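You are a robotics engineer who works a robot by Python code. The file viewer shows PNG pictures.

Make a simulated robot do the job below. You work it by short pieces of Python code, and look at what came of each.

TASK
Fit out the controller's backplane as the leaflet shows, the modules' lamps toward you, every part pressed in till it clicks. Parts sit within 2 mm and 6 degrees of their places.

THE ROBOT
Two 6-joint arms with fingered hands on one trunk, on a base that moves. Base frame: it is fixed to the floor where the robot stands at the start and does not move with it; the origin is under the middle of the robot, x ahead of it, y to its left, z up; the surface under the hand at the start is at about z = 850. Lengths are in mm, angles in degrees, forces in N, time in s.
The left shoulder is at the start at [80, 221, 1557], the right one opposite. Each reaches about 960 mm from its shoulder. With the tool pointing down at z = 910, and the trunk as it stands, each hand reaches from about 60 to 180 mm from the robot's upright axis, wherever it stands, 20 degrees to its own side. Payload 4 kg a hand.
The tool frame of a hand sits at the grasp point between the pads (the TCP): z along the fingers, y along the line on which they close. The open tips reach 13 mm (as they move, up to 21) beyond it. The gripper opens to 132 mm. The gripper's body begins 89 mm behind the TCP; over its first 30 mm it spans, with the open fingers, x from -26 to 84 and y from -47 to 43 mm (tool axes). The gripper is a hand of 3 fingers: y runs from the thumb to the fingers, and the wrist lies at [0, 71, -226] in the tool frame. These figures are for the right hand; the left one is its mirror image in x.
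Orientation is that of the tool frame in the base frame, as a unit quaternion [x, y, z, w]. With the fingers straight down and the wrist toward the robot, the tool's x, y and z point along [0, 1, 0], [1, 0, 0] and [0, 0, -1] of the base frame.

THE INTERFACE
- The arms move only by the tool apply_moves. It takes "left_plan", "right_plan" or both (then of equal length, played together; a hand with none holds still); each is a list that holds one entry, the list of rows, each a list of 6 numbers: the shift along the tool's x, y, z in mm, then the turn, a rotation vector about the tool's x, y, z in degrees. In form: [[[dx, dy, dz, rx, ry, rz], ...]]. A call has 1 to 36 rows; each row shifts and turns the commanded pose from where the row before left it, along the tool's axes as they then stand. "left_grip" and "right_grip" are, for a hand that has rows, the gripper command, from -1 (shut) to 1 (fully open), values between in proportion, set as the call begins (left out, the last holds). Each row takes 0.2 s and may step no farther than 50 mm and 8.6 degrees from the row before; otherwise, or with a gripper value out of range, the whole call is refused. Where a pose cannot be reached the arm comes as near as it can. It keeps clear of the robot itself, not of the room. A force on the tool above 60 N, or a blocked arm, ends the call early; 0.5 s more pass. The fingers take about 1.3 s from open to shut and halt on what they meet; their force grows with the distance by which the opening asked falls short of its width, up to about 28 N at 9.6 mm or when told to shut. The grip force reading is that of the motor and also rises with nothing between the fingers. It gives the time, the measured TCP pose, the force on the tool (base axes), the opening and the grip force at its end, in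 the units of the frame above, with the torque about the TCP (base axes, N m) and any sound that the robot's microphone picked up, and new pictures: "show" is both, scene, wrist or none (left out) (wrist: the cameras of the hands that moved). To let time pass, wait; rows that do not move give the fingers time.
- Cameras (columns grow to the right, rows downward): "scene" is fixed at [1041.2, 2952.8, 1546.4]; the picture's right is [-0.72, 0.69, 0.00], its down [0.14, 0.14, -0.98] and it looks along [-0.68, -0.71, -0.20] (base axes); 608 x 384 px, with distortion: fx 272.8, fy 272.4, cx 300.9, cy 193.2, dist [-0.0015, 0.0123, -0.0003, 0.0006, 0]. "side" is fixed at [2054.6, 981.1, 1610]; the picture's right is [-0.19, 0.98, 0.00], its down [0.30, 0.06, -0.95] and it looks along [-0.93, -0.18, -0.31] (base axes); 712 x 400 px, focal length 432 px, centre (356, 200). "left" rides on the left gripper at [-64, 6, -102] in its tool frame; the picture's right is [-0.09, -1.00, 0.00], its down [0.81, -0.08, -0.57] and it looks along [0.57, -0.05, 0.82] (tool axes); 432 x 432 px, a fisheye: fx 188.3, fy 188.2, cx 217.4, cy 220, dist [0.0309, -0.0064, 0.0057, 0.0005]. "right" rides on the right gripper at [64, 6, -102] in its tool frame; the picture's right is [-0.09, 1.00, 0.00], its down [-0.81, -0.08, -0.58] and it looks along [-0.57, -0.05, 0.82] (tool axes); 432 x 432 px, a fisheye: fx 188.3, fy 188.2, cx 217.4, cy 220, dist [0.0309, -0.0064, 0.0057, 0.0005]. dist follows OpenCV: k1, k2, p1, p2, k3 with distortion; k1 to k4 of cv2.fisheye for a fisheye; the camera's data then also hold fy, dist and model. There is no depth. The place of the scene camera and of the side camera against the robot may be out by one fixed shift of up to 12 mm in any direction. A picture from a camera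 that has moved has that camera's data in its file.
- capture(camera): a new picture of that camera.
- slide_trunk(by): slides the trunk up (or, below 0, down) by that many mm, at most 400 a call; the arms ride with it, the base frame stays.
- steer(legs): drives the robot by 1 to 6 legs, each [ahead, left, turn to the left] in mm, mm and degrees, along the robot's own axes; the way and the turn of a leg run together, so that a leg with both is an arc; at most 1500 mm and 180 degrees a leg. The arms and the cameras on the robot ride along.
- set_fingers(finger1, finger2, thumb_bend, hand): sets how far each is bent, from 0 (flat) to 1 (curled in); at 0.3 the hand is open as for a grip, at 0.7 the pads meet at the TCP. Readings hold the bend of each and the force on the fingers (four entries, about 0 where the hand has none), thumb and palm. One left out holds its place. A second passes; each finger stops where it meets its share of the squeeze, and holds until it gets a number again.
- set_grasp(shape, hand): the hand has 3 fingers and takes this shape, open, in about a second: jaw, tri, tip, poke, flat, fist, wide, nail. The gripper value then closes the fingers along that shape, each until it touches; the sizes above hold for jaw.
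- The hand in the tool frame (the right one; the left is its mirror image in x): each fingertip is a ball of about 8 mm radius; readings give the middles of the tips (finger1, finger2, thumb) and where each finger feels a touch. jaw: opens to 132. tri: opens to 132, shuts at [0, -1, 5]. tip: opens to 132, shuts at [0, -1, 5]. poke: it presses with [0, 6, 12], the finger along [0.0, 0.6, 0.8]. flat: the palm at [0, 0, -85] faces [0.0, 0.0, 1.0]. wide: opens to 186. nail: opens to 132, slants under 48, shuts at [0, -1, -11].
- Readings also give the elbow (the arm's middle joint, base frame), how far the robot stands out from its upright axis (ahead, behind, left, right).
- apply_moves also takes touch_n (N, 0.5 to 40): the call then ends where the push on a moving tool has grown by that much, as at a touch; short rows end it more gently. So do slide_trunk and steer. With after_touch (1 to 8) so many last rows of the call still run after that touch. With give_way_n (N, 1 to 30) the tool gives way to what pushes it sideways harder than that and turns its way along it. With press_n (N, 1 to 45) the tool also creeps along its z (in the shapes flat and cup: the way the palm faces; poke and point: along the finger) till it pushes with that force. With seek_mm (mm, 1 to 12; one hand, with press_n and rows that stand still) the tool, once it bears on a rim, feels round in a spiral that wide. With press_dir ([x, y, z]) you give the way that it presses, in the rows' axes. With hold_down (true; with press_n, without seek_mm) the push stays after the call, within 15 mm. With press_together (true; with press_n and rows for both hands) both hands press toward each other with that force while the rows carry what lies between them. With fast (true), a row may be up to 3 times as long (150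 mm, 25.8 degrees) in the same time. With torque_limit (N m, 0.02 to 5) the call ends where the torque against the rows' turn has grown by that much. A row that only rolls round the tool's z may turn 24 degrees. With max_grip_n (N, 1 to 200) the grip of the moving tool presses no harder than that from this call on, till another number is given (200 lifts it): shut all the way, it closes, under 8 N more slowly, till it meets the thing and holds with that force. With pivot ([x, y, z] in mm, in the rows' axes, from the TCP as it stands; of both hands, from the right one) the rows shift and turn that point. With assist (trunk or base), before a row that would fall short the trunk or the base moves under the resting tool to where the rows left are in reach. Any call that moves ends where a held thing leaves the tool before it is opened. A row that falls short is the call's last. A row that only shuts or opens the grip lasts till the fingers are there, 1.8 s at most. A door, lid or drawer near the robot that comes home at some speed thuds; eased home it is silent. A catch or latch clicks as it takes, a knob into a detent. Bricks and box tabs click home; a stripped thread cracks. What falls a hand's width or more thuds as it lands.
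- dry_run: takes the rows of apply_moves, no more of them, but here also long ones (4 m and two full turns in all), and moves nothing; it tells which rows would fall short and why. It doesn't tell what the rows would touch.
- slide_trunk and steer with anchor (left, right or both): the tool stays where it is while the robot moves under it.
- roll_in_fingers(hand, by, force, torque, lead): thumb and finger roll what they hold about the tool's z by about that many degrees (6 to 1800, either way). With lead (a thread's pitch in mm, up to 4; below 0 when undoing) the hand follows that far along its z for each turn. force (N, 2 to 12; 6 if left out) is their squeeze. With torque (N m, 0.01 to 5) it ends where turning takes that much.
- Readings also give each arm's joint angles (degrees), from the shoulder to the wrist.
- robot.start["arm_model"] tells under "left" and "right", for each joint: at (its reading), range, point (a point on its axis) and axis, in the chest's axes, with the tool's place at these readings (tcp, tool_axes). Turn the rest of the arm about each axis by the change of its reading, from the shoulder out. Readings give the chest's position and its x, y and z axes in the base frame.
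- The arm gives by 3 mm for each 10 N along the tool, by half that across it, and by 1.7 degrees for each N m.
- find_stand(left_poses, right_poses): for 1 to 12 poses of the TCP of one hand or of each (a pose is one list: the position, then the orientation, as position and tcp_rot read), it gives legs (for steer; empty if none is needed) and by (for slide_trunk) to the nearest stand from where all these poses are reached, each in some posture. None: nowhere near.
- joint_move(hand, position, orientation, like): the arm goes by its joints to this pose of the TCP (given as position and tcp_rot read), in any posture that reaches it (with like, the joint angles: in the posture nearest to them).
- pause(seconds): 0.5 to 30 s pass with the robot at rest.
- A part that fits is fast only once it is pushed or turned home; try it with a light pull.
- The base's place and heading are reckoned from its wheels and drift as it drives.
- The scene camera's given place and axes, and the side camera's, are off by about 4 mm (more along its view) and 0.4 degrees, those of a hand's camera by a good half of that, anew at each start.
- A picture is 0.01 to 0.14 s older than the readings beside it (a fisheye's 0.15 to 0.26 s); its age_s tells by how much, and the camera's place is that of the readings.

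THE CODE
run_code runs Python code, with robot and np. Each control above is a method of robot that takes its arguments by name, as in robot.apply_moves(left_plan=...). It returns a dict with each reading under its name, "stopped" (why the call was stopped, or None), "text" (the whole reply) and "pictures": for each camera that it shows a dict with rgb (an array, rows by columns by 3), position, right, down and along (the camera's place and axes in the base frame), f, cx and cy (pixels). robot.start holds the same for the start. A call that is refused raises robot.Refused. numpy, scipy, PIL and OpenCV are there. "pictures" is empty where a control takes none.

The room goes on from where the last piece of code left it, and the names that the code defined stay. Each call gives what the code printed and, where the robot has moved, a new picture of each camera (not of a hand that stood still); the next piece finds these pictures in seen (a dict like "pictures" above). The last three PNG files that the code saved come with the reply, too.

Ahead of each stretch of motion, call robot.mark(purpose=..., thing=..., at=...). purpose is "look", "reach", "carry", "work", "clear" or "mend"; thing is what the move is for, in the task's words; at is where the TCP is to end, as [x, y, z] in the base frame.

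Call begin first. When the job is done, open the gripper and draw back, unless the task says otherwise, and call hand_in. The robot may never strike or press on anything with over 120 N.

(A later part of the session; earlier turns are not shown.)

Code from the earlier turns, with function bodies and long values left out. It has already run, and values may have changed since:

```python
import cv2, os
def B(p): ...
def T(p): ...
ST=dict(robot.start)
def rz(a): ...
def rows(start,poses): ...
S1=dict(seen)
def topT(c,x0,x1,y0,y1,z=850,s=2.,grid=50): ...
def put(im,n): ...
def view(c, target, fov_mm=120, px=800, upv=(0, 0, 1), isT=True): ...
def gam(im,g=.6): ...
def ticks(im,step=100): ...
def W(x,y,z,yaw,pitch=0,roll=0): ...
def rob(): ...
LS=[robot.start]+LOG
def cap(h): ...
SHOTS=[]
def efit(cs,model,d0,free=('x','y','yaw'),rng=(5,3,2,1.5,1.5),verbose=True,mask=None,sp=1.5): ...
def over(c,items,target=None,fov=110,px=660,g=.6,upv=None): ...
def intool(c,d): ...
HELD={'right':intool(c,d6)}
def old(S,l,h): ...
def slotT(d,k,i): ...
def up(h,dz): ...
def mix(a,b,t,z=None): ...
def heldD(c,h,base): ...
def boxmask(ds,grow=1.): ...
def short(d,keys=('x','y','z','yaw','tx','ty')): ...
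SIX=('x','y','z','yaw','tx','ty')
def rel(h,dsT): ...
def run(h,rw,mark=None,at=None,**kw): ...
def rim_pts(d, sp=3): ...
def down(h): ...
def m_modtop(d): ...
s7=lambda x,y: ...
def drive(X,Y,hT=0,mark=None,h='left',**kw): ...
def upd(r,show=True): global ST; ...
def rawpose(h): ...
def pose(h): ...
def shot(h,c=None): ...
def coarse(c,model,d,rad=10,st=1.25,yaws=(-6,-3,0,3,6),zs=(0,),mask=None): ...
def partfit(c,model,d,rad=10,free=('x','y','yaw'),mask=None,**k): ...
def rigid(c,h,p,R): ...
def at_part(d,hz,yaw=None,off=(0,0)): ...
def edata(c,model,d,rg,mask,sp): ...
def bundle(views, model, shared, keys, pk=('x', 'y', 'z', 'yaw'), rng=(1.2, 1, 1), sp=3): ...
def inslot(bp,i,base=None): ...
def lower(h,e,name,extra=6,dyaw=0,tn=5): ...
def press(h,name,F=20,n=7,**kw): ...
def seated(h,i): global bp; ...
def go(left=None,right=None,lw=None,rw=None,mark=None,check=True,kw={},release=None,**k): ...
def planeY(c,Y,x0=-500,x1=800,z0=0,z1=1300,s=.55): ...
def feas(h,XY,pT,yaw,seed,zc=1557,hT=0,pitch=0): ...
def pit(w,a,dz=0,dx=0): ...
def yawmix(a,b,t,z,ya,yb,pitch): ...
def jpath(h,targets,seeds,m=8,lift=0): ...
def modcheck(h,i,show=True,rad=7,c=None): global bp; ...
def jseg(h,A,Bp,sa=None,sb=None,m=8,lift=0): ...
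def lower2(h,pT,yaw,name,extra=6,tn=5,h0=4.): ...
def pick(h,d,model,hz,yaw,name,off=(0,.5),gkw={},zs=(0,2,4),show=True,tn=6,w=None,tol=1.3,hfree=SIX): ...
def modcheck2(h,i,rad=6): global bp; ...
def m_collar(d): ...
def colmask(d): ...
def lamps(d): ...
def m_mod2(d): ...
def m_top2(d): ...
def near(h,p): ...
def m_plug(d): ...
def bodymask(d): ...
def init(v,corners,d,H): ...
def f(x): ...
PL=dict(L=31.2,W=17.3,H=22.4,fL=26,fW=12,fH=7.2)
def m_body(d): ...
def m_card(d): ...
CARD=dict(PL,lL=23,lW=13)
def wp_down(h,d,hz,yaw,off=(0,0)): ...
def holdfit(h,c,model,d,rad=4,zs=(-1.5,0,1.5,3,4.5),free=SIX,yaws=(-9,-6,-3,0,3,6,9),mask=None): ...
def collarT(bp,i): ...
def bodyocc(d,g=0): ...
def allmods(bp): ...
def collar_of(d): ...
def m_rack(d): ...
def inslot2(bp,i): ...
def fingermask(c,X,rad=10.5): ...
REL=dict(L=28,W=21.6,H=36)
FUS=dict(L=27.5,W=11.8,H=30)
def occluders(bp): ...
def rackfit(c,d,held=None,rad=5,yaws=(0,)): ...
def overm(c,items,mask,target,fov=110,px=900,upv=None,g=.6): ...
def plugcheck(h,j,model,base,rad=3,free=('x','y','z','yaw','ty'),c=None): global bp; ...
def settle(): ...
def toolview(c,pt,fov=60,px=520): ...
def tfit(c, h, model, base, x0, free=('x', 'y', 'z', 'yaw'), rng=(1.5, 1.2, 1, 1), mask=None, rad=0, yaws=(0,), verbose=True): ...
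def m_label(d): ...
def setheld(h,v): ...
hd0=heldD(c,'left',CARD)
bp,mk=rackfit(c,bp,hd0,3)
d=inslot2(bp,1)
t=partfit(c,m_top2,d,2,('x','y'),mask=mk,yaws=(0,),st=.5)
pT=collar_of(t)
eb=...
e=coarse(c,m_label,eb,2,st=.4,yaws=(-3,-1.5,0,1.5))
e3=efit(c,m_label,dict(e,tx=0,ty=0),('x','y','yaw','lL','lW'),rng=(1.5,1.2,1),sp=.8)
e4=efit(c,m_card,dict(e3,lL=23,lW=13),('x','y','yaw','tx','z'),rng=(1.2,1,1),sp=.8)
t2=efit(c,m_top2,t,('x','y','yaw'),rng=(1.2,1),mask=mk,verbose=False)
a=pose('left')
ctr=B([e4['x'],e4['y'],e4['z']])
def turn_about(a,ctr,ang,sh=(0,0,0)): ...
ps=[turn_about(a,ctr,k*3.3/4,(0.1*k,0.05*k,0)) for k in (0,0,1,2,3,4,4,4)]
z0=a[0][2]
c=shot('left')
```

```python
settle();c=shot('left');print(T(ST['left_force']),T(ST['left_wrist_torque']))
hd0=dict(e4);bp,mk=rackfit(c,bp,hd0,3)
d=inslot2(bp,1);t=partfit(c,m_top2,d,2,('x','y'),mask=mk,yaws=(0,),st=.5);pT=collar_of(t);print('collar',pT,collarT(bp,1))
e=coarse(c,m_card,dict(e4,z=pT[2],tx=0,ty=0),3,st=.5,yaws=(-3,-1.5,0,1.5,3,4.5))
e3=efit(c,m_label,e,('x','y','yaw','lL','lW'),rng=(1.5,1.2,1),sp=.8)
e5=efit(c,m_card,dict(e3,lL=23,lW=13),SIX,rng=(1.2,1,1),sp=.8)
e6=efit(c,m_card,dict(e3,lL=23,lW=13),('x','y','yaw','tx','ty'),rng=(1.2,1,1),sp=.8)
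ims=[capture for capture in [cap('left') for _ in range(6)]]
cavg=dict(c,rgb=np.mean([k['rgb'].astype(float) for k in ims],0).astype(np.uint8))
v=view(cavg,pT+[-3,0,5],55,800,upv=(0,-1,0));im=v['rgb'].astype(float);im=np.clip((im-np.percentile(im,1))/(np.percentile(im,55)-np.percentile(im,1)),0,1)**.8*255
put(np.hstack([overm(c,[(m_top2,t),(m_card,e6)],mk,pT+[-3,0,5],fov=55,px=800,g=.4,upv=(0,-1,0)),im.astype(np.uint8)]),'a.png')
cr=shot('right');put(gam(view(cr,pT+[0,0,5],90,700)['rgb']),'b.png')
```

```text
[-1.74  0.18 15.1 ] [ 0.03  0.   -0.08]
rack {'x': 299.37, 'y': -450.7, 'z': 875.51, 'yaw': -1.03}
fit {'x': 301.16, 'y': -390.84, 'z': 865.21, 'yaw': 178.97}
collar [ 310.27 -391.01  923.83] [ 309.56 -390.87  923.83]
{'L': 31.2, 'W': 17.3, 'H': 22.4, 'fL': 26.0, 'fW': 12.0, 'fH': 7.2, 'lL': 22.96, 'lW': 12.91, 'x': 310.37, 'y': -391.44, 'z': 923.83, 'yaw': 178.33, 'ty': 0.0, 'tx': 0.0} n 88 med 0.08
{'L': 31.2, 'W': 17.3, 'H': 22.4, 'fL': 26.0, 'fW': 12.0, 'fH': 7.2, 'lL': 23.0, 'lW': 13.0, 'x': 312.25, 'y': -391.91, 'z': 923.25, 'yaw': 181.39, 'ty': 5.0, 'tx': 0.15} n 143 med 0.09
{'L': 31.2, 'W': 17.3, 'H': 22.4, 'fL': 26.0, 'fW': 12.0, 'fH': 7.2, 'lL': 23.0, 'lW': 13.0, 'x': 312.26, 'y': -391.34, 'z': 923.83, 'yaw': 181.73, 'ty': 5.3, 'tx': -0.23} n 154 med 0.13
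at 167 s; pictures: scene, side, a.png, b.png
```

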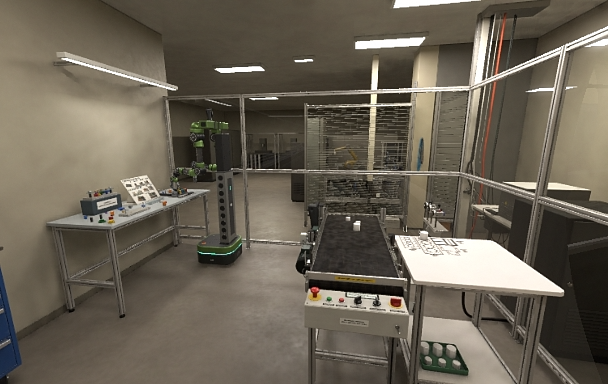

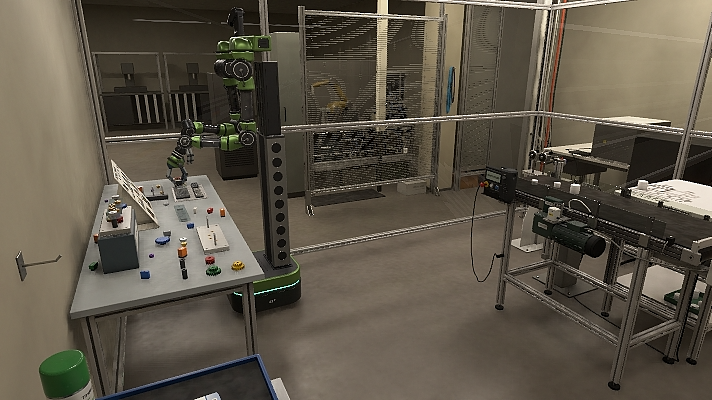

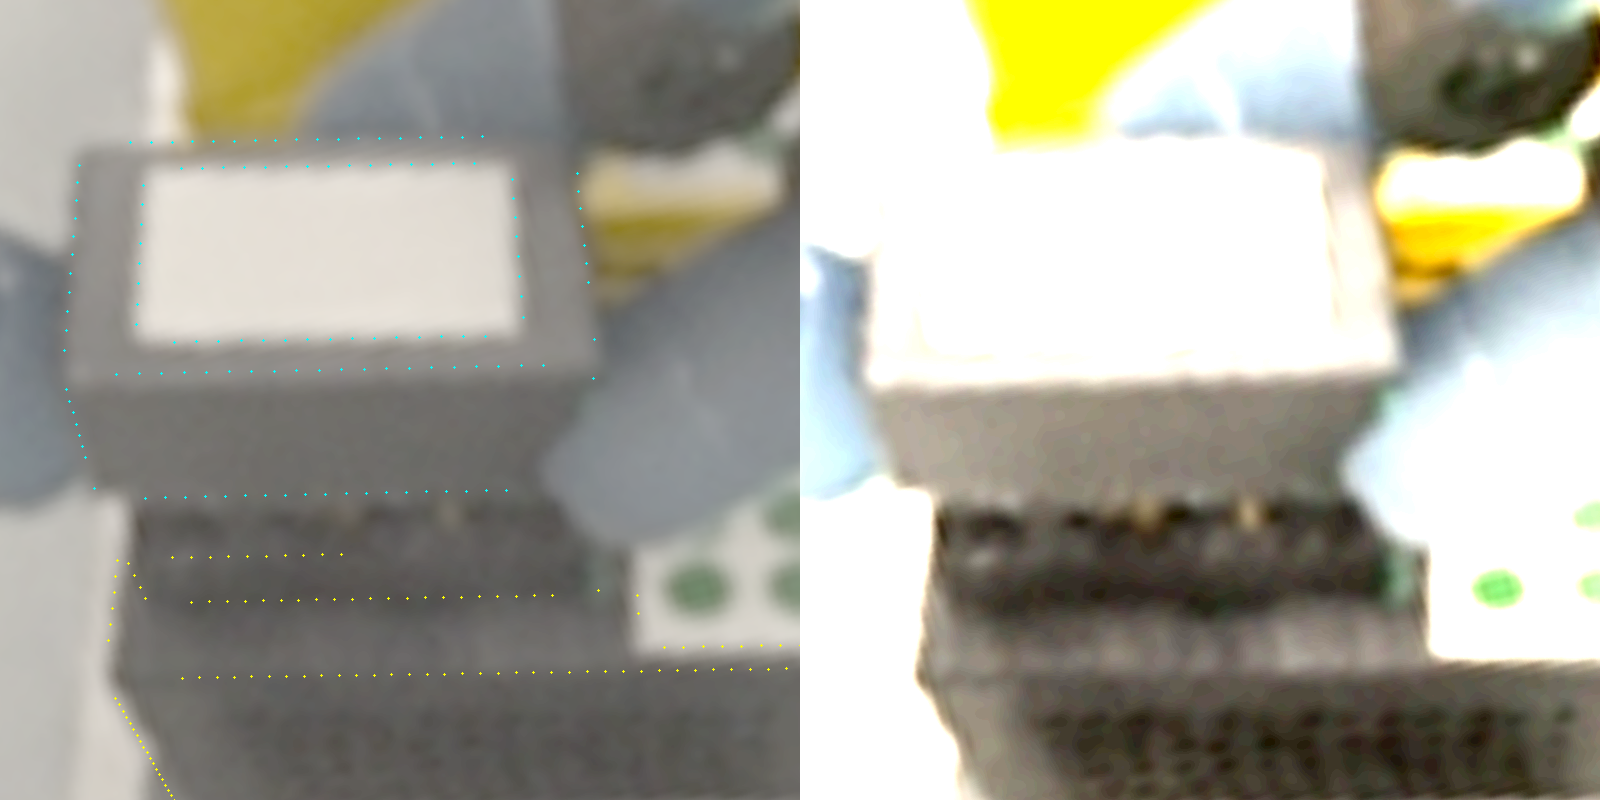

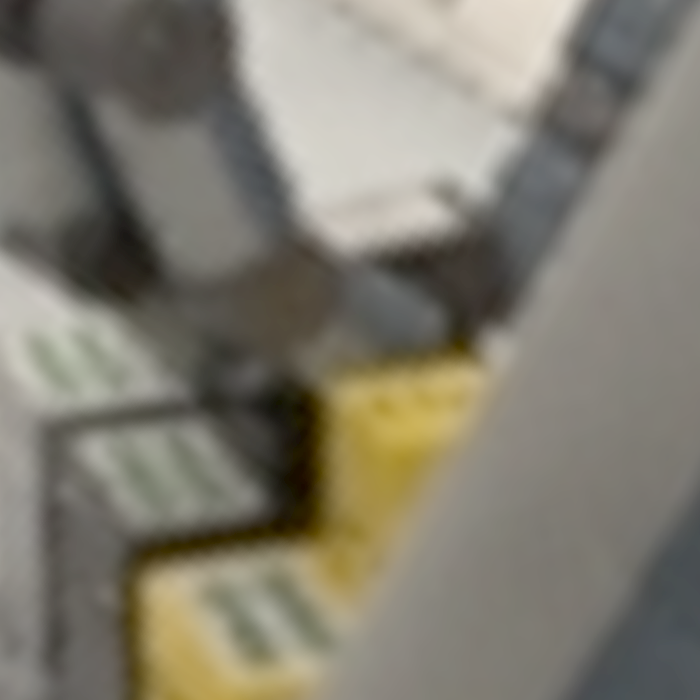

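```python
r=run('left',rel('left',[[0,0,4],[-.7,0,3],[-.8,0,2.5],[0,0,0],[0,0,0]]),mark=('mend','black card'))
c=shot('left');HELD['left']=intool(SHOTS[-3],e5) if False else HELD['left']
cprev=[s for s in SHOTS if s['hand']=='left'][-2];HELD['left']=intool(cprev,e5);print(HELD['left'][0])
h0=heldD(c,'left',CARD);bp,mk=rackfit(c,bp,h0,3)
t=partfit(c,m_top2,inslot2(bp,1),2,('x','y'),mask=mk,yaws=(0,),st=.5);pT=collar_of(t);print('collar',pT)
R_=[]
for ty in (0,2.5,5):
    e=coarse(c,m_card,dict(h0,ty=ty,yaw=h0['yaw']-.6*(5-ty)),3,st=.5,yaws=(-1.5,0,1.5),zs=(-1.5,0));e=efit(c,m_card,e,SIX,rng=(1.3,1.1,1,1),sp=.8);print(intool(c,e)[0]);R_.append(e)
put(np.hstack([overm(c,[(m_top2,t),(m_card,e)],mk,pT+[-3,0,8],fov=55,px=600,g=.4,upv=(0,-1,0)) for e in R_]),'a.png')
```

```text
t 169.0 stopped None
left T [ 315.22 -391.8   941.  ] yaw -169.9 z [-0.   -0.05 -1.  ] F [0.74 0.32 0.9 ] tq [ 0.    0.02 -0.01] w 23.8 g 19.6
right T [ 230.06 -717.98  987.  ] yaw 115.3 z [ 0.  0. -1.] F [ 0.24 -0.68 -0.3 ] tq [0.01 0.01 0.03] w 51.0 g 0.1
[-1.19  4.3  16.44]
rack {'x': 299.44, 'y': -450.47, 'z': 874.64, 'yaw': -0.97}
fit {'x': 301.16, 'y': -390.55, 'z': 864.34, 'yaw': 179.03}
collar [ 310.27 -390.7   922.96]
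{'L': 31.2, 'W': 17.3, 'H': 22.4, 'fL': 26.0, 'fW': 12.0, 'fH': 7.2, 'lL': 23.0, 'lW': 13.0, 'x': 308.65, 'y': -388.71, 'z': 927.24, 'yaw': -181.24, 'ty': -4.7, 'tx': 1.51} n 222 med 0.2
[-4.39  5.5  13.76]
{'L': 31.2, 'W': 17.3, 'H': 22.4, 'fL': 26.0, 'fW': 12.0, 'fH': 7.2, 'lL': 23.0, 'lW': 13.0, 'x': 308.66, 'y': -388.71, 'z': 927.23, 'yaw': -181.24, 'ty': -4.68, 'tx': 1.48} n 223 med 0.2
[-4.38  5.49 13.78]
{'L': 31.2, 'W': 17.3, 'H': 22.4, 'fL': 26.0, 'fW': 12.0, 'fH': 7.2, 'lL': 23.0, 'lW': 13.0, 'x': 309.23, 'y': -388.71, 'z': 926.25, 'yaw': -180.72, 'ty': -3.46, 'tx': -1.11} n 200 med 0.17
[-4.34  4.92 14.76]
at 169 s; pictures: scene, side, a.png
```

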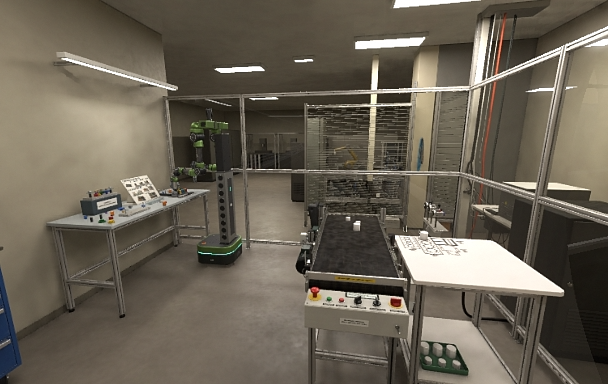

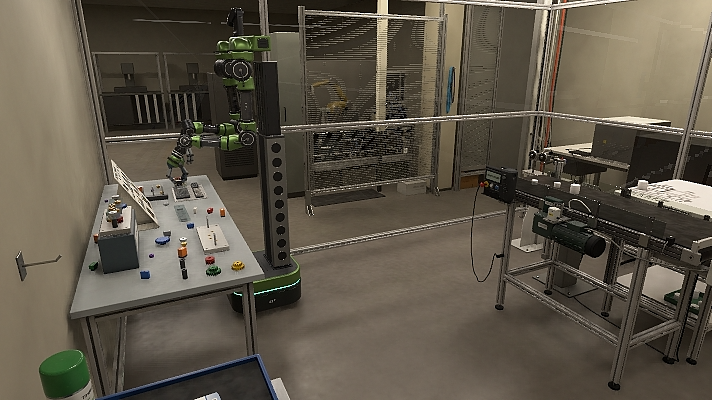

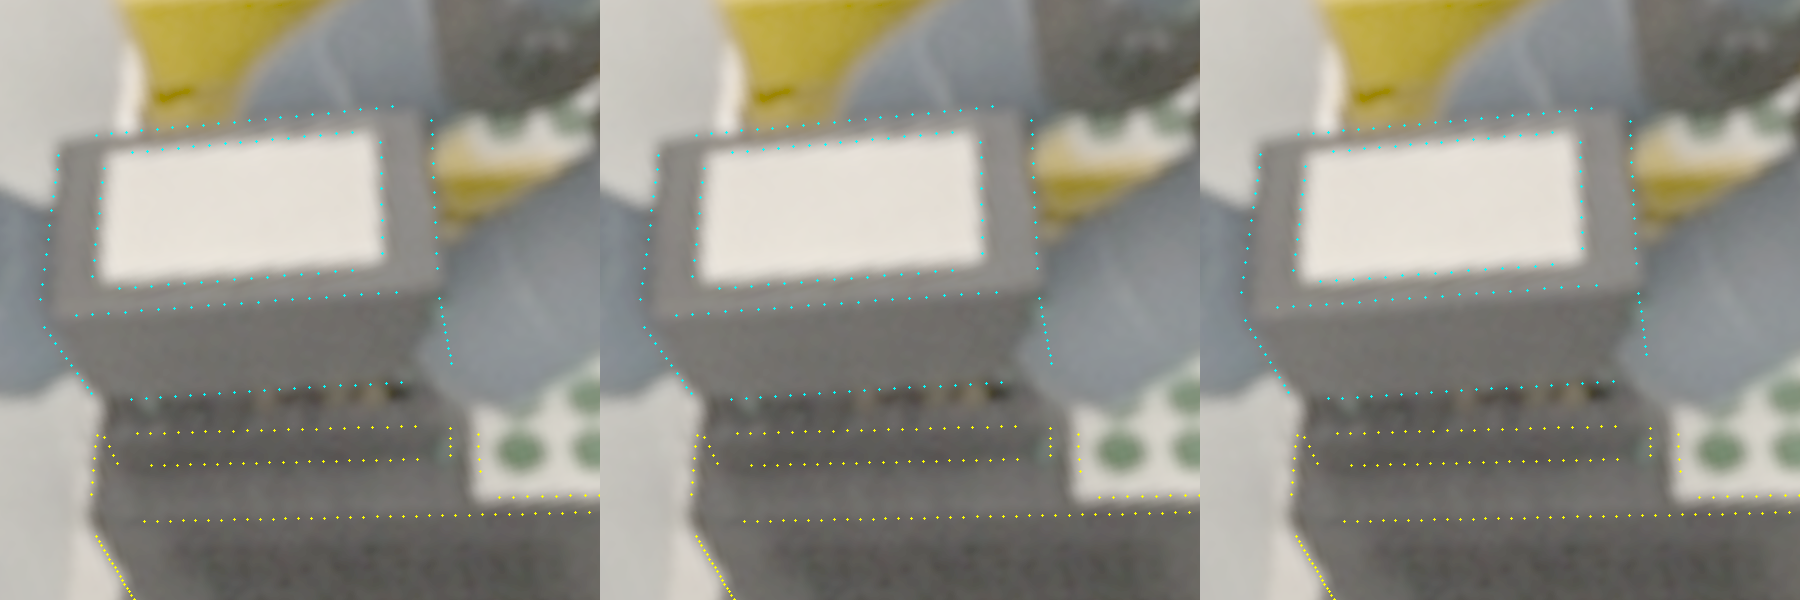

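```python
r=press('left','black card',F=16,n=6,seek_mm=3);print(ST['left_fingertips'],ST['left_finger forces'])
c=shot('left');put(overm(c,[(m_top2,t)],None,pT+[-5,0,5],fov=70,px=800,g=.4),'a.png')
```

```text
t 174.9 stopped stopped in row 6 (left hand): it sank and bears again, or is held from two sides; the commanded pose is now the measured one
left T [ 316.78 -391.71  932.8 ] yaw -171.6 z [-0.03 -0.02 -1.  ] F [-2.46 -0.28  3.5 ] tq [ 0.04  0.07 -0.02] w 24.7 g 28.2
right T [ 229.9  -717.86  986.9 ] yaw 115.3 z [ 0.  0. -1.] F [ 0.62  0.16 -1.1 ] tq [-0.   -0.02 -0.04] w 51.0 g 0.1
  >> the left tool went since the first touch: [-0.2, -1.1, -7.4]
  >> heard: snap
  >> stopped in row 6 (left hand): it sank and bears again, or is held from two sides; the commanded pose is now the measured one
sank 8.4 [-0.56, 0.01, 5.78]
[[-12.6, 25.6, 3.8], [12.2, 11.8, 3.4], [0.2, -15.6, 3.1]] [23.5, 4.1, 0.0, 0.0, 22.4, 0.0]
at 175 s; pictures: scene, left, side, a.png
```

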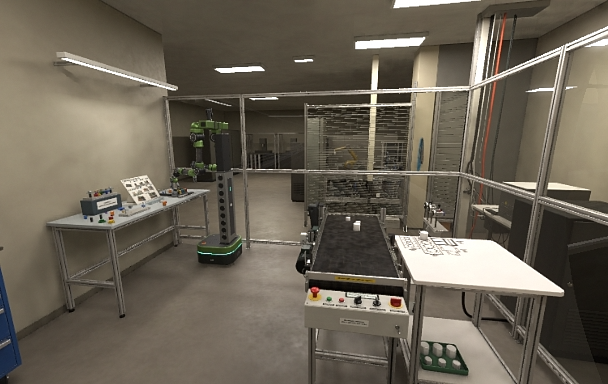

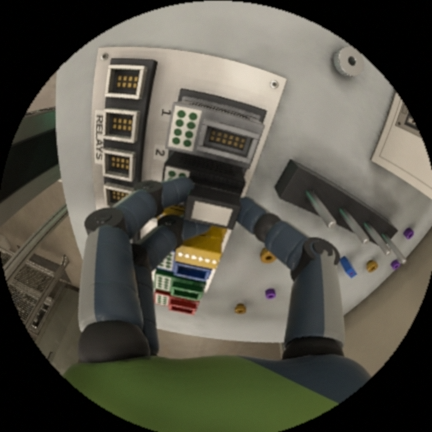

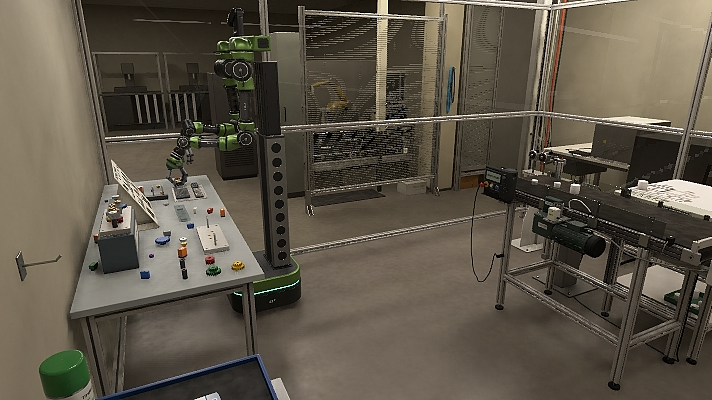

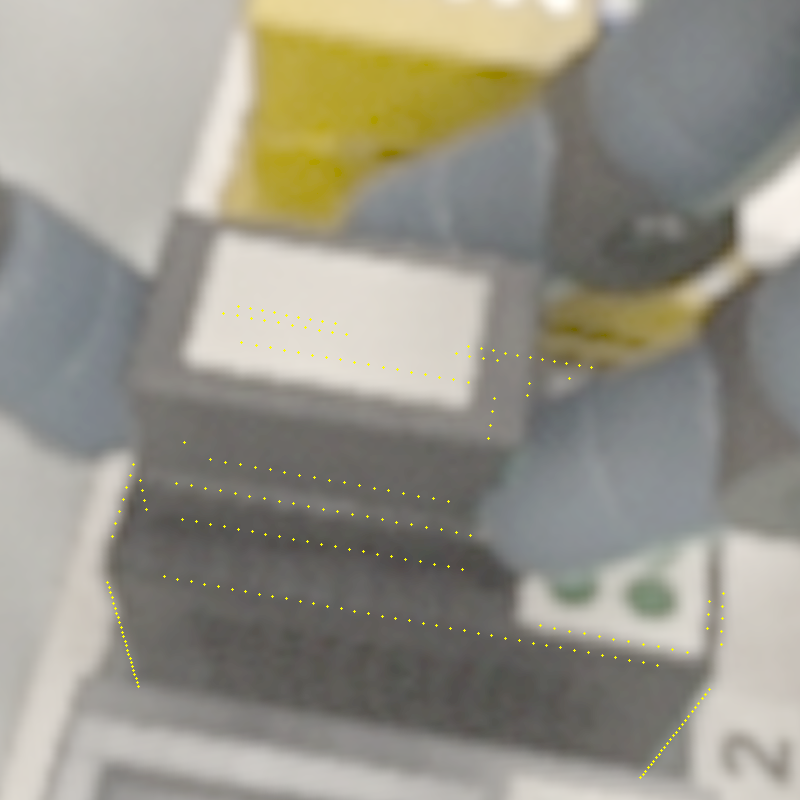

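```python
PLUGS=[1,2]
v=view(SHOTS[21],[430,232,860],70,500);v2=view(SHOTS[22],[430,232,860],70,500);v3=view(s1r if 's1r' in dir() else old(S1,LS[1],'right'),[425,232,860],70,500)
put(np.hstack([ticks(gam(k['rgb'])) for k in (v,v2,v3)]),'a.png')
s1r=old(S1,LS[1],'right')
pg=partfit(s1r,m_body,dict(PL,x=422,y=230,z=850,yaw=5),10,yaws=range(-20,21,5))
put(over(s1r,[(m_body,pg)],fov=70,px=500),'b.png')
for XY in ((-50,-300),(-80,-280),(-30,-330)):
    print(XY)
    for n,p,y,sd in (('G',[428,232,870],pg['yaw'],[20,20,0,60,10,-100,10]),('Gh',[428,232,910],pg['yaw'],[20,20,0,60,10,-100,10]),('B',[316,182,870],-8.5,[20,20,0,60,10,-100,10]),('Bh',[316,182,910],-8.5,[20,20,0,60,10,-100,10]),
        ('R',[198,2,870],-39,[20,0,0,90,30,-100,60]),('R2',[149,80,885],-90,[20,0,0,90,30,-100,60]),('s1',[312,-351,940],-180,[-30,0,0,90,30,-60,130]),('s4',[312,-471,940],-180,[-30,0,0,90,30,-60,130]),('s6',[312,-551,940],-90,[-30,0,0,90,30,-90,60]),('r1',[215,-325,900],-180,[-30,0,0,90,30,-60,130])):
        print('  ',n,feas('left',XY,p,y,sd),end='')
    print()
```

```text
fit {'x': 418.63, 'y': 229.58, 'z': 850.0, 'yaw': -0.58}
(-50, -300)
   G (8, [33, 45, 12, -21, -91, -28])   Gh (0, [33, 37, 35, -22, -105, -33])   B (0, [35, 11, 68, -28, -108, -45])   Bh (0, [35, 10, 77, -29, -115, -49])   R (0, [9, -21, 101, -30, -107, -50])   R2 (0, [36, -33, 110, -38, -58, -111])   s1 (176, [-19, -17, 102, 21, -40, 173])   s4 (230, [-32, -3, 81, 29, -29, 173])   s6 (5, [-62, 52, 12, -18, -99, -25])   r1 (169, [-18, -31, 105, 25, -31, 173])
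(-80, -280)
   G (17, [30, 45, 12, -19, -91, -25])   Gh (0, [30, 44, 21, -20, -100, -28])   B (0, [31, 14, 64, -26, -109, -41])   Bh (0, [31, 12, 73, -27, -116, -45])   R (0, [4, -17, 98, -28, -110, -46])   R2 (0, [24, -31, 109, -40, -66, -101])   s1 (181, [-21, -11, 96, 21, -40, 173])   s4 (228, [-34, 6, 69, 30, -27, 173])   s6 (27, [-61, 53, 12, -18, -97, -26])   r1 (176, [-21, -25, 101, 25, -31, 173])
(-30, -330)
   G (8, [37, 45, 12, -23, -90, -31])   Gh (0, [37, 37, 34, -24, -104, -36])   B (0, [40, 12, 67, -30, -106, -49])   Bh (0, [40, 10, 76, -31, -112, -53])   R (0, [18, -23, 102, -33, -102, -57])   R2 (0, [49, -32, 110, -33, -50, -124])   s1 (162, [-16, -23, 107, 20, -40, 173])   s4 (222, [-29, -11, 91, 28, -32, 173])   s6 (0, [-63, 36, 41, -19, -113, -29])   r1 (153, [-15, -36, 109, 23, -31, 173])
at 175 s; pictures: a.png, b.png
```

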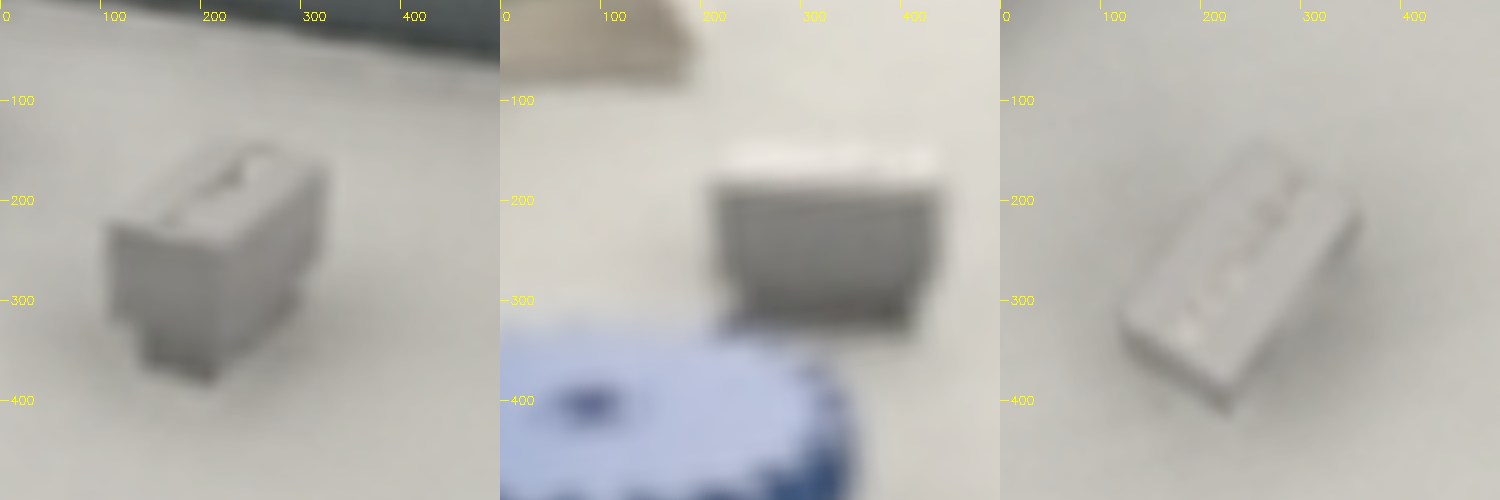

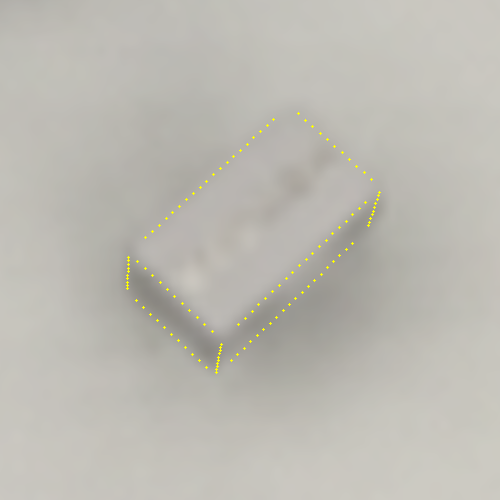

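```python
for XY in ((-20,-290),(-40,-260),(0,-300)):
    print(XY)
    for n,p,y,sd in (('G',[426,232,870],0,[20,20,0,60,-10,-100,-10]),('Gh',[426,232,910],0,[20,20,0,60,-10,-100,-10]),('B',[316,182,870],-8.5,[20,20,0,60,-10,-100,-10]),('Bh',[316,182,910],-8.5,[20,20,0,60,-10,-100,-10]),
        ('R',[198,2,870],-39,[20,0,0,90,-30,-100,-60]),('Rh',[198,2,910],-39,[20,0,0,90,-30,-100,-60]),('R2',[149,80,885],-90,[20,0,0,90,-30,-100,-60]),('s1',[312,-351,940],-180,[-30,0,0,90,-30,-60,-130]),('s4',[312,-471,940],-180,[-30,0,0,90,-30,-60,-130]),('s6',[312,-551,940],-90,[-30,0,0,90,-30,-90,-60]),('r1',[215,-325,900],-180,[-30,0,0,90,-30,-60,-130]),('f1',[215,-495,900],-180,[-30,0,0,90,-30,-60,-130])):
        print('  ',n,feas('left',XY,p,y,sd),end='')
    print()
```

```text
(-20, -290)
   G (0, [34, 32, 35, -22, -101, -32])   Gh (0, [34, 28, 50, -23, -111, -36])   B (0, [36, 6, 74, -29, -109, -47])   Bh (0, [36, 5, 83, -30, -115, -51])   R (0, [8, -26, 104, -29, -106, -48])   Rh (0, [8, -27, 112, -30, -111, -51])   R2 (0, [40, -37, 112, -38, -53, -113])   s1 (0, [-57, -7, 101, -34, -72, -119])   s4 (0, [-65, 10, 82, -37, -76, -110])   s6 (2, [-65, 51, 12, -16, -100, -23])   r1 (0, [-71, -16, 102, -39, -75, -102])   f1 (0, [-78, 9, 76, -40, -79, -96])
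(-40, -260)
   G (0, [31, 33, 34, -20, -102, -29])   Gh (0, [31, 28, 50, -21, -112, -32])   B (0, [31, 6, 74, -26, -111, -42])   Bh (7, [31, 4, 82, -28, -116, -46])   R (0, [-1, -23, 102, -25, -111, -40])   Rh (1, [-1, -25, 110, -26, -116, -44])   R2 (0, [23, -37, 112, -41, -64, -98])   s1 (0, [-57, -1, 95, -34, -72, -119])   s4 (0, [-65, 15, 74, -37, -74, -110])   s6 (26, [-65, 53, 12, -16, -98, -23])   r1 (0, [-69, -11, 98, -38, -74, -104])   f1 (0, [-77, 15, 68, -40, -76, -96])
(0, -300)
   G (0, [37, 29, 40, -23, -103, -35])   Gh (0, [37, 25, 54, -24, -112, -39])   B (0, [39, 5, 76, -30, -108, -50])   Bh (0, [39, 3, 85, -31, -114, -54])   R (0, [12, -28, 105, -31, -103, -51])   Rh (0, [12, -30, 113, -32, -108, -54])   R2 (0, [51, -38, 113, -34, -47, -123])   s1 (0, [-59, -10, 103, -35, -73, -117])   s4 (0, [-67, 7, 85, -37, -77, -109])   s6 (0, [-66, 41, 32, -16, -110, -24])   r1 (0, [-74, -19, 104, -39, -77, -99])   f1 (0, [-81, 7, 79, -40, -81, -94])
at 175 s; pictures: none, as the robot has not moved
```

```python
al=pose('left');tl=W(262,5,945,-45)
r=go(left=[up('left',30),mix(al,tl,.15,975),mix(al,tl,.5,965),tl],lw=50,release='left',mark=('clear','black card'),blend=.6)
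if r:
    r=drive(-10,-305,mark=('reach','grey plug'))
    cl=shot('left');cr=shot('right')
    put(topT(cl,250,760,50,560,s=2),'a.png')
```

```text
t 180.3 stopped None
left T [264.09   4.62 945.4 ] yaw -45.1 z [ 0.01 -0.   -1.  ] F [0.18 1.24 1.2 ] tq [0.03 0.01 0.03] w 50.4 g 0.1
right T [ 231.31 -716.8   987.3 ] yaw 115.3 z [ 0. -0. -1.] F [-0.08  0.56  0.  ] tq [-0.01 -0.    0.02] w 51.0 g 0.1
t 183.1 stopped None
left T [415.54 229.77 946.1 ] yaw -44.9 z [ 0.01 -0.   -1.  ] F [-1.12 -0.66 -0.3 ] tq [-0.01 -0.03  0.  ] w 50.4 g 0.1
right T [ 382.54 -492.11  987.2 ] yaw 115.3 z [ 0.  0. -1.] F [-0.3 -0.9  0.3] tq [-0.03 -0.03  0.  ] w 51.0 g 0.0
robot [  -5.02 -295.35    0.4 ]
at 183 s; pictures: scene, right, left, side, a.png
```

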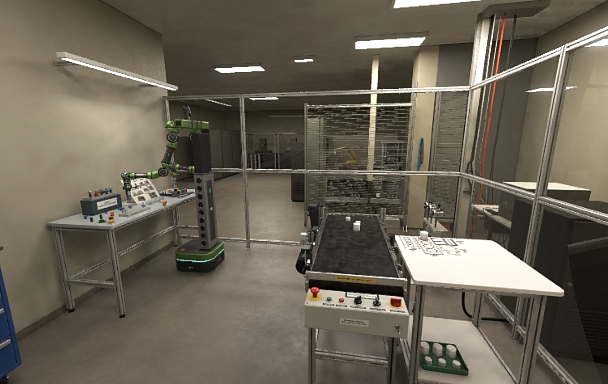

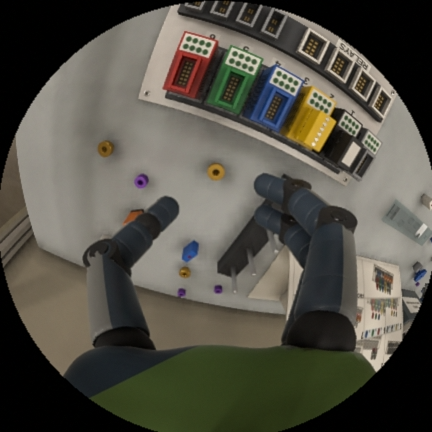

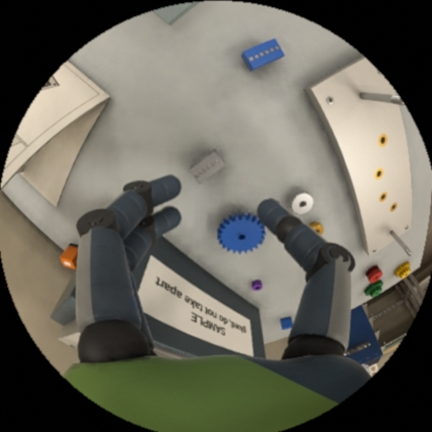

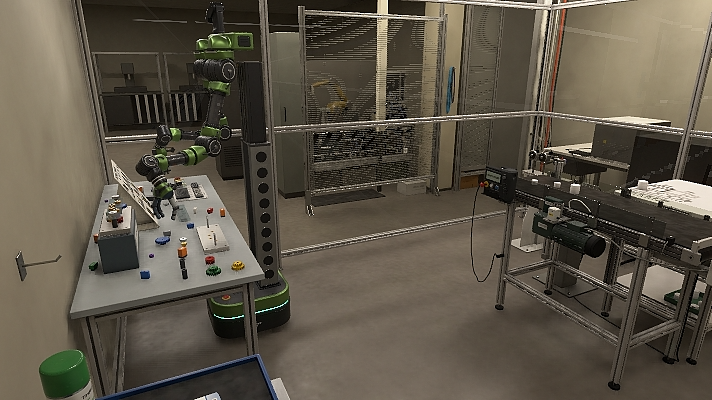

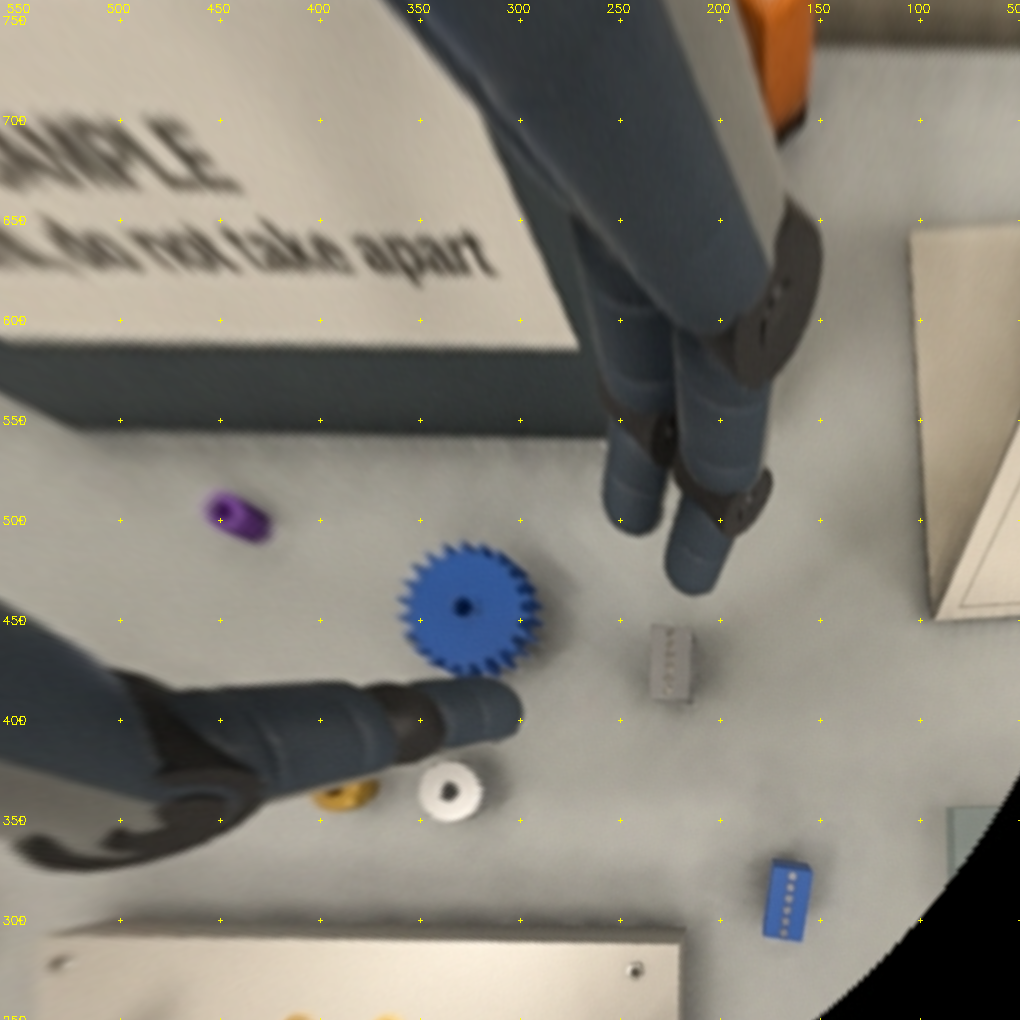

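```python
import inspect
print(PL,REL,FUS,bp)
print(pose('left'),pose('right'))
```

```text
{'L': 31.2, 'W': 17.3, 'H': 22.4, 'fL': 26, 'fW': 12, 'fH': 7.2} {'L': 28, 'W': 21.6, 'H': 36} {'L': 27.5, 'W': 11.8, 'H': 30} {'x': np.float64(299.4440100623411), 'y': np.float64(-450.46532642120667), 'z': np.float64(874.6422385771359), 'yaw': np.float64(-0.9725312469246205), 'p': 40, 'iL': 57, 'iW': 30.9, 'oL': 63.1, 'oW': 37.1, 'rx': -87, 'ry': 65, 'rp': 40, 'rz': -3.7, 'riL': np.float64(28.347982198738812), 'riW': np.float64(21.797144551144807), 'roL': np.float64(35.0099745265356), 'roW': np.float64(29.172211589404803), 'fy': -87, 'fp': 28, 'fz': -1.6, 'fiL': np.float64(28.31071373612436), 'fiW': np.float64(12.29929136914437), 'foL': np.float64(34.482308698964154), 'foW': np.float64(18.824770054905468), 'H': 0}
(array([ 432.62, -194.98,  946.09]), array([[ 0.99, -0.14, -0.  ],
       [-0.14, -0.99, -0.01],
       [ 0.  ,  0.01, -1.  ]])) (array([-165.  , -601.26,  986.93]), array([[-0.88,  0.47,  0.  ],
       [ 0.47,  0.88, -0.  ],
       [-0.  ,  0.  , -1.  ]]))
at 183 s; pictures: none, as the robot has not moved
```

```python
cl=shot('left')
G=partfit(cl,m_body,dict(PL,x=427,y=224,z=850,yaw=0),6,yaws=(-12,-8,-4,0,4,8,12))
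put(over(cl,[(m_body,G)],fov=90),'a.png')
cr=shot('right')
bp2,mk=rackfit(cr,bp,None,rad=14,yaws=(-1.5,0,1.5))
put(overm(cr,[(m_rack,bp2)],mk,[260,-450,874],fov=330,px=1000),'b.png')
```

```text
fit {'x': 422.24, 'y': 220.65, 'z': 850.0, 'yaw': 3.84}
rack {'x': 299.28, 'y': -447.12, 'z': 875.34, 'yaw': -0.98}
at 183 s; pictures: a.png, b.png
```

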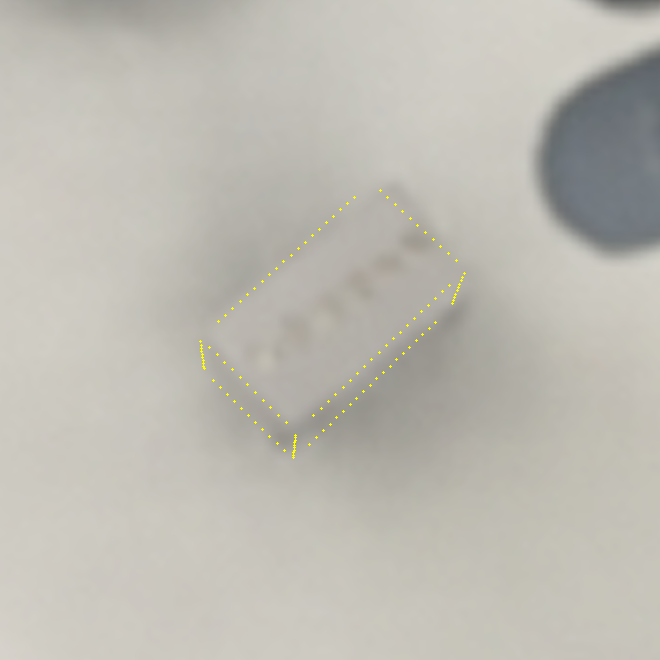

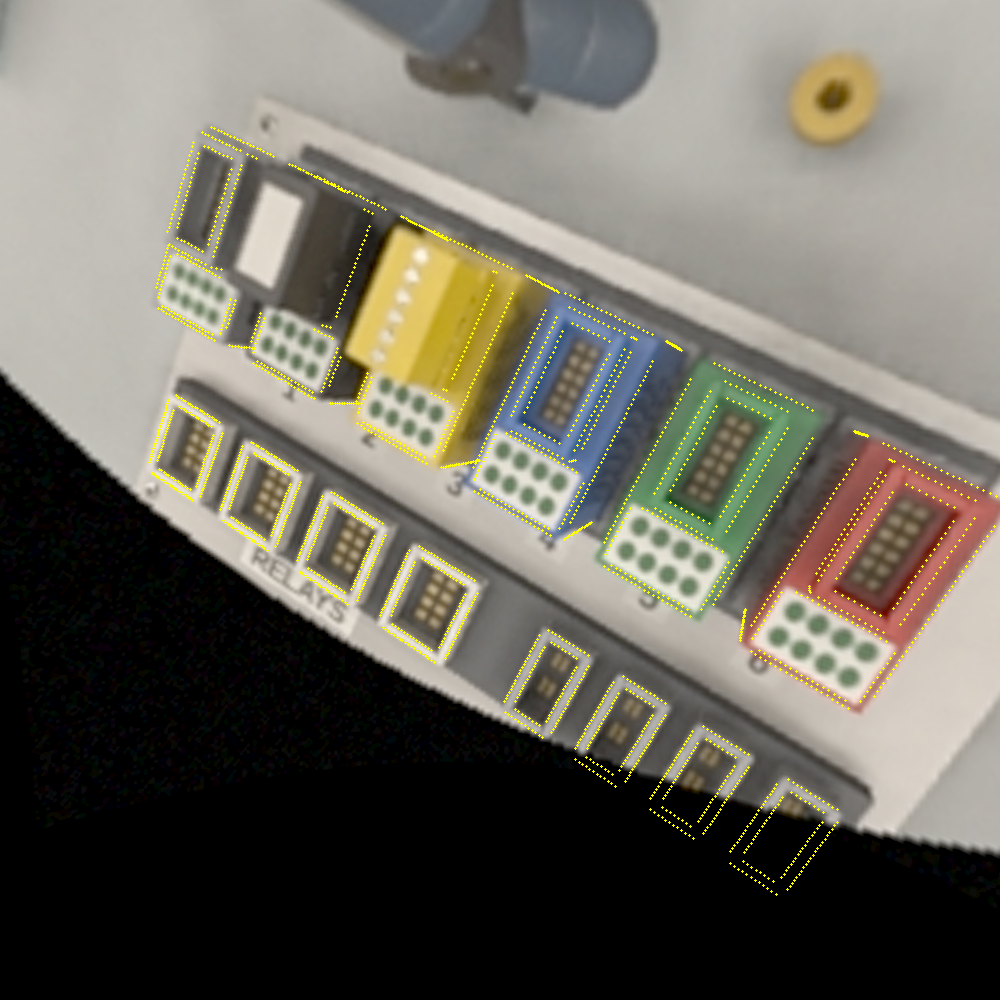

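```python
bp=bp2
def stretch(im,lo=None,hi=None):
    f=im.astype(float);lo=np.percentile(f,1) if lo is None else lo;hi=np.percentile(f,99) if hi is None else hi
    return np.clip((f-lo)/(hi-lo)*255,0,255).astype(np.uint8)
cs=[shot('left') for _ in range(4)]
cl=dict(cs[0]);cl['rgb']=np.mean([c['rgb'] for c in cs],0).astype(np.uint8)
im=topT(cl,395,450,195,245,z=872.4,s=14,grid=0);im=stretch(im)
for x in range(400,450,10):
    for y in range(200,245,10):
        cv2.drawMarker(im,(int((245-y)*14),int((450-x)*14)),(255,0,0),cv2.MARKER_CROSS,7,1)
put(im,'a.png')
print(rob(),ST['left joints'] if 'left joints' in ST else [k for k in ST])
```

```text
[  -5.02 -295.35    0.4 ] ['stopped', 'text', 'clock', 'left_position', 'left_tcp_rot', 'left_force', 'left_wrist_torque', 'left_grip_width', 'left_gripper_force', 'left_shape', 'left_bend', 'left_finger forces', 'left_fingertips', 'left_joint angles', 'left_elbow', 'right_position', 'right_tcp_rot', 'right_force', 'right_wrist_torque', 'right_grip_width', 'right_gripper_force', 'right_shape', 'right_bend', 'right_finger forces', 'right_fingertips', 'right_joint angles', 'right_elbow', 'trunk travel left (down, up)', 'robot x, y, heading', 'stands out', 'chest position', 'chest axes', 'pictures', 'arm_model', "left joints allow a turn about the tool's z of", "right joints allow a turn about the tool's z of", 'left_mean force', 'right_mean force', 'right_touch', 'stopped in row 5 (right hand)', 'heard', 'left_touch', 'stopped in row 5 (left hand)', 'stopped in row 6 (right hand)', 'stopped in row 7 (right hand)', 'stopped in row 4 (right hand)', 'the right tool went since the first touch', 'stopped in row 8 (right hand)', 'stopped in row 6 (left hand)', 'the left tool went since the first touch']
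at 183 s; pictures: a.png
```

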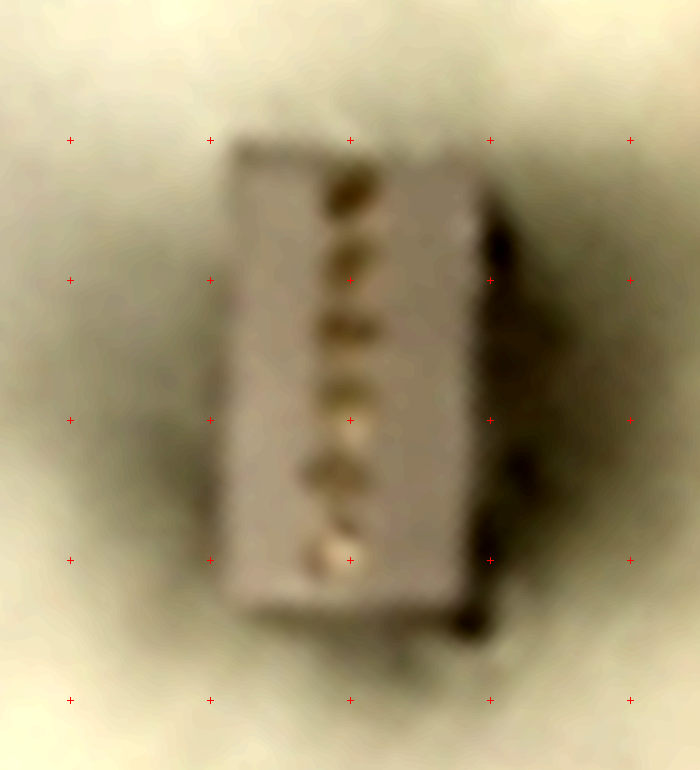

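```python
G=dict(PL,x=422.9,y=220.2,z=850,yaw=-2)
tg=at_part(G,19.5,-2,(0,.5));a=pose('left')
r=go(left=[mix(a,tg,1,899)],mark=('reach','grey plug'),step=20)
if r:
    r=go(left=[tg],mark=('reach','grey plug'),step=10,kw=dict(touch_n=6))
    settle()
    def avgshot(h,n=3):
        cs=[cap(h) for _ in range(n)];c=dict(cs[-1]);c['rgb']=np.mean([k['rgb'] for k in cs],0).round().astype(np.uint8);return shot(h,c)
    c=avgshot('left');print(T(pose('left')[0]),intool(c,G)[0])
    put(stretch(over(c,[(m_body,G)],fov=90,px=800,g=1),60,200),'a.png')
```

```text
t 185.1 stopped None
left T [420.29 221.09 898.3 ] yaw -1.8 z [ 0. -0. -1.] F [-0.   0.5  0. ] tq [-0.03  0.01  0.04] w 50.4 g 0.1
right T [ 385.86 -491.35  985.7 ] yaw 115.3 z [ 0.  0. -1.] F [-0.46  0.22 -0.3 ] tq [-0.01  0.01  0.01] w 51.0 g 0.0
t 186.7 stopped None
left T [424.49 220.7  870.  ] yaw -2.2 z [-0.  0. -1.] F [-0.44  0.08  0.1 ] tq [0.03 0.03 0.01] w 50.4 g 0.0
right T [ 386.14 -491.31  985.6 ] yaw 115.3 z [ 0.  0. -1.] F [-0.04 -0.22 -0.6 ] tq [-0.    0.01  0.01] w 51.0 g 0.0
[423.95 220.21 868.92] [-0.06 -1.03 18.92]
at 187 s; pictures: scene, left, side, a.png
```

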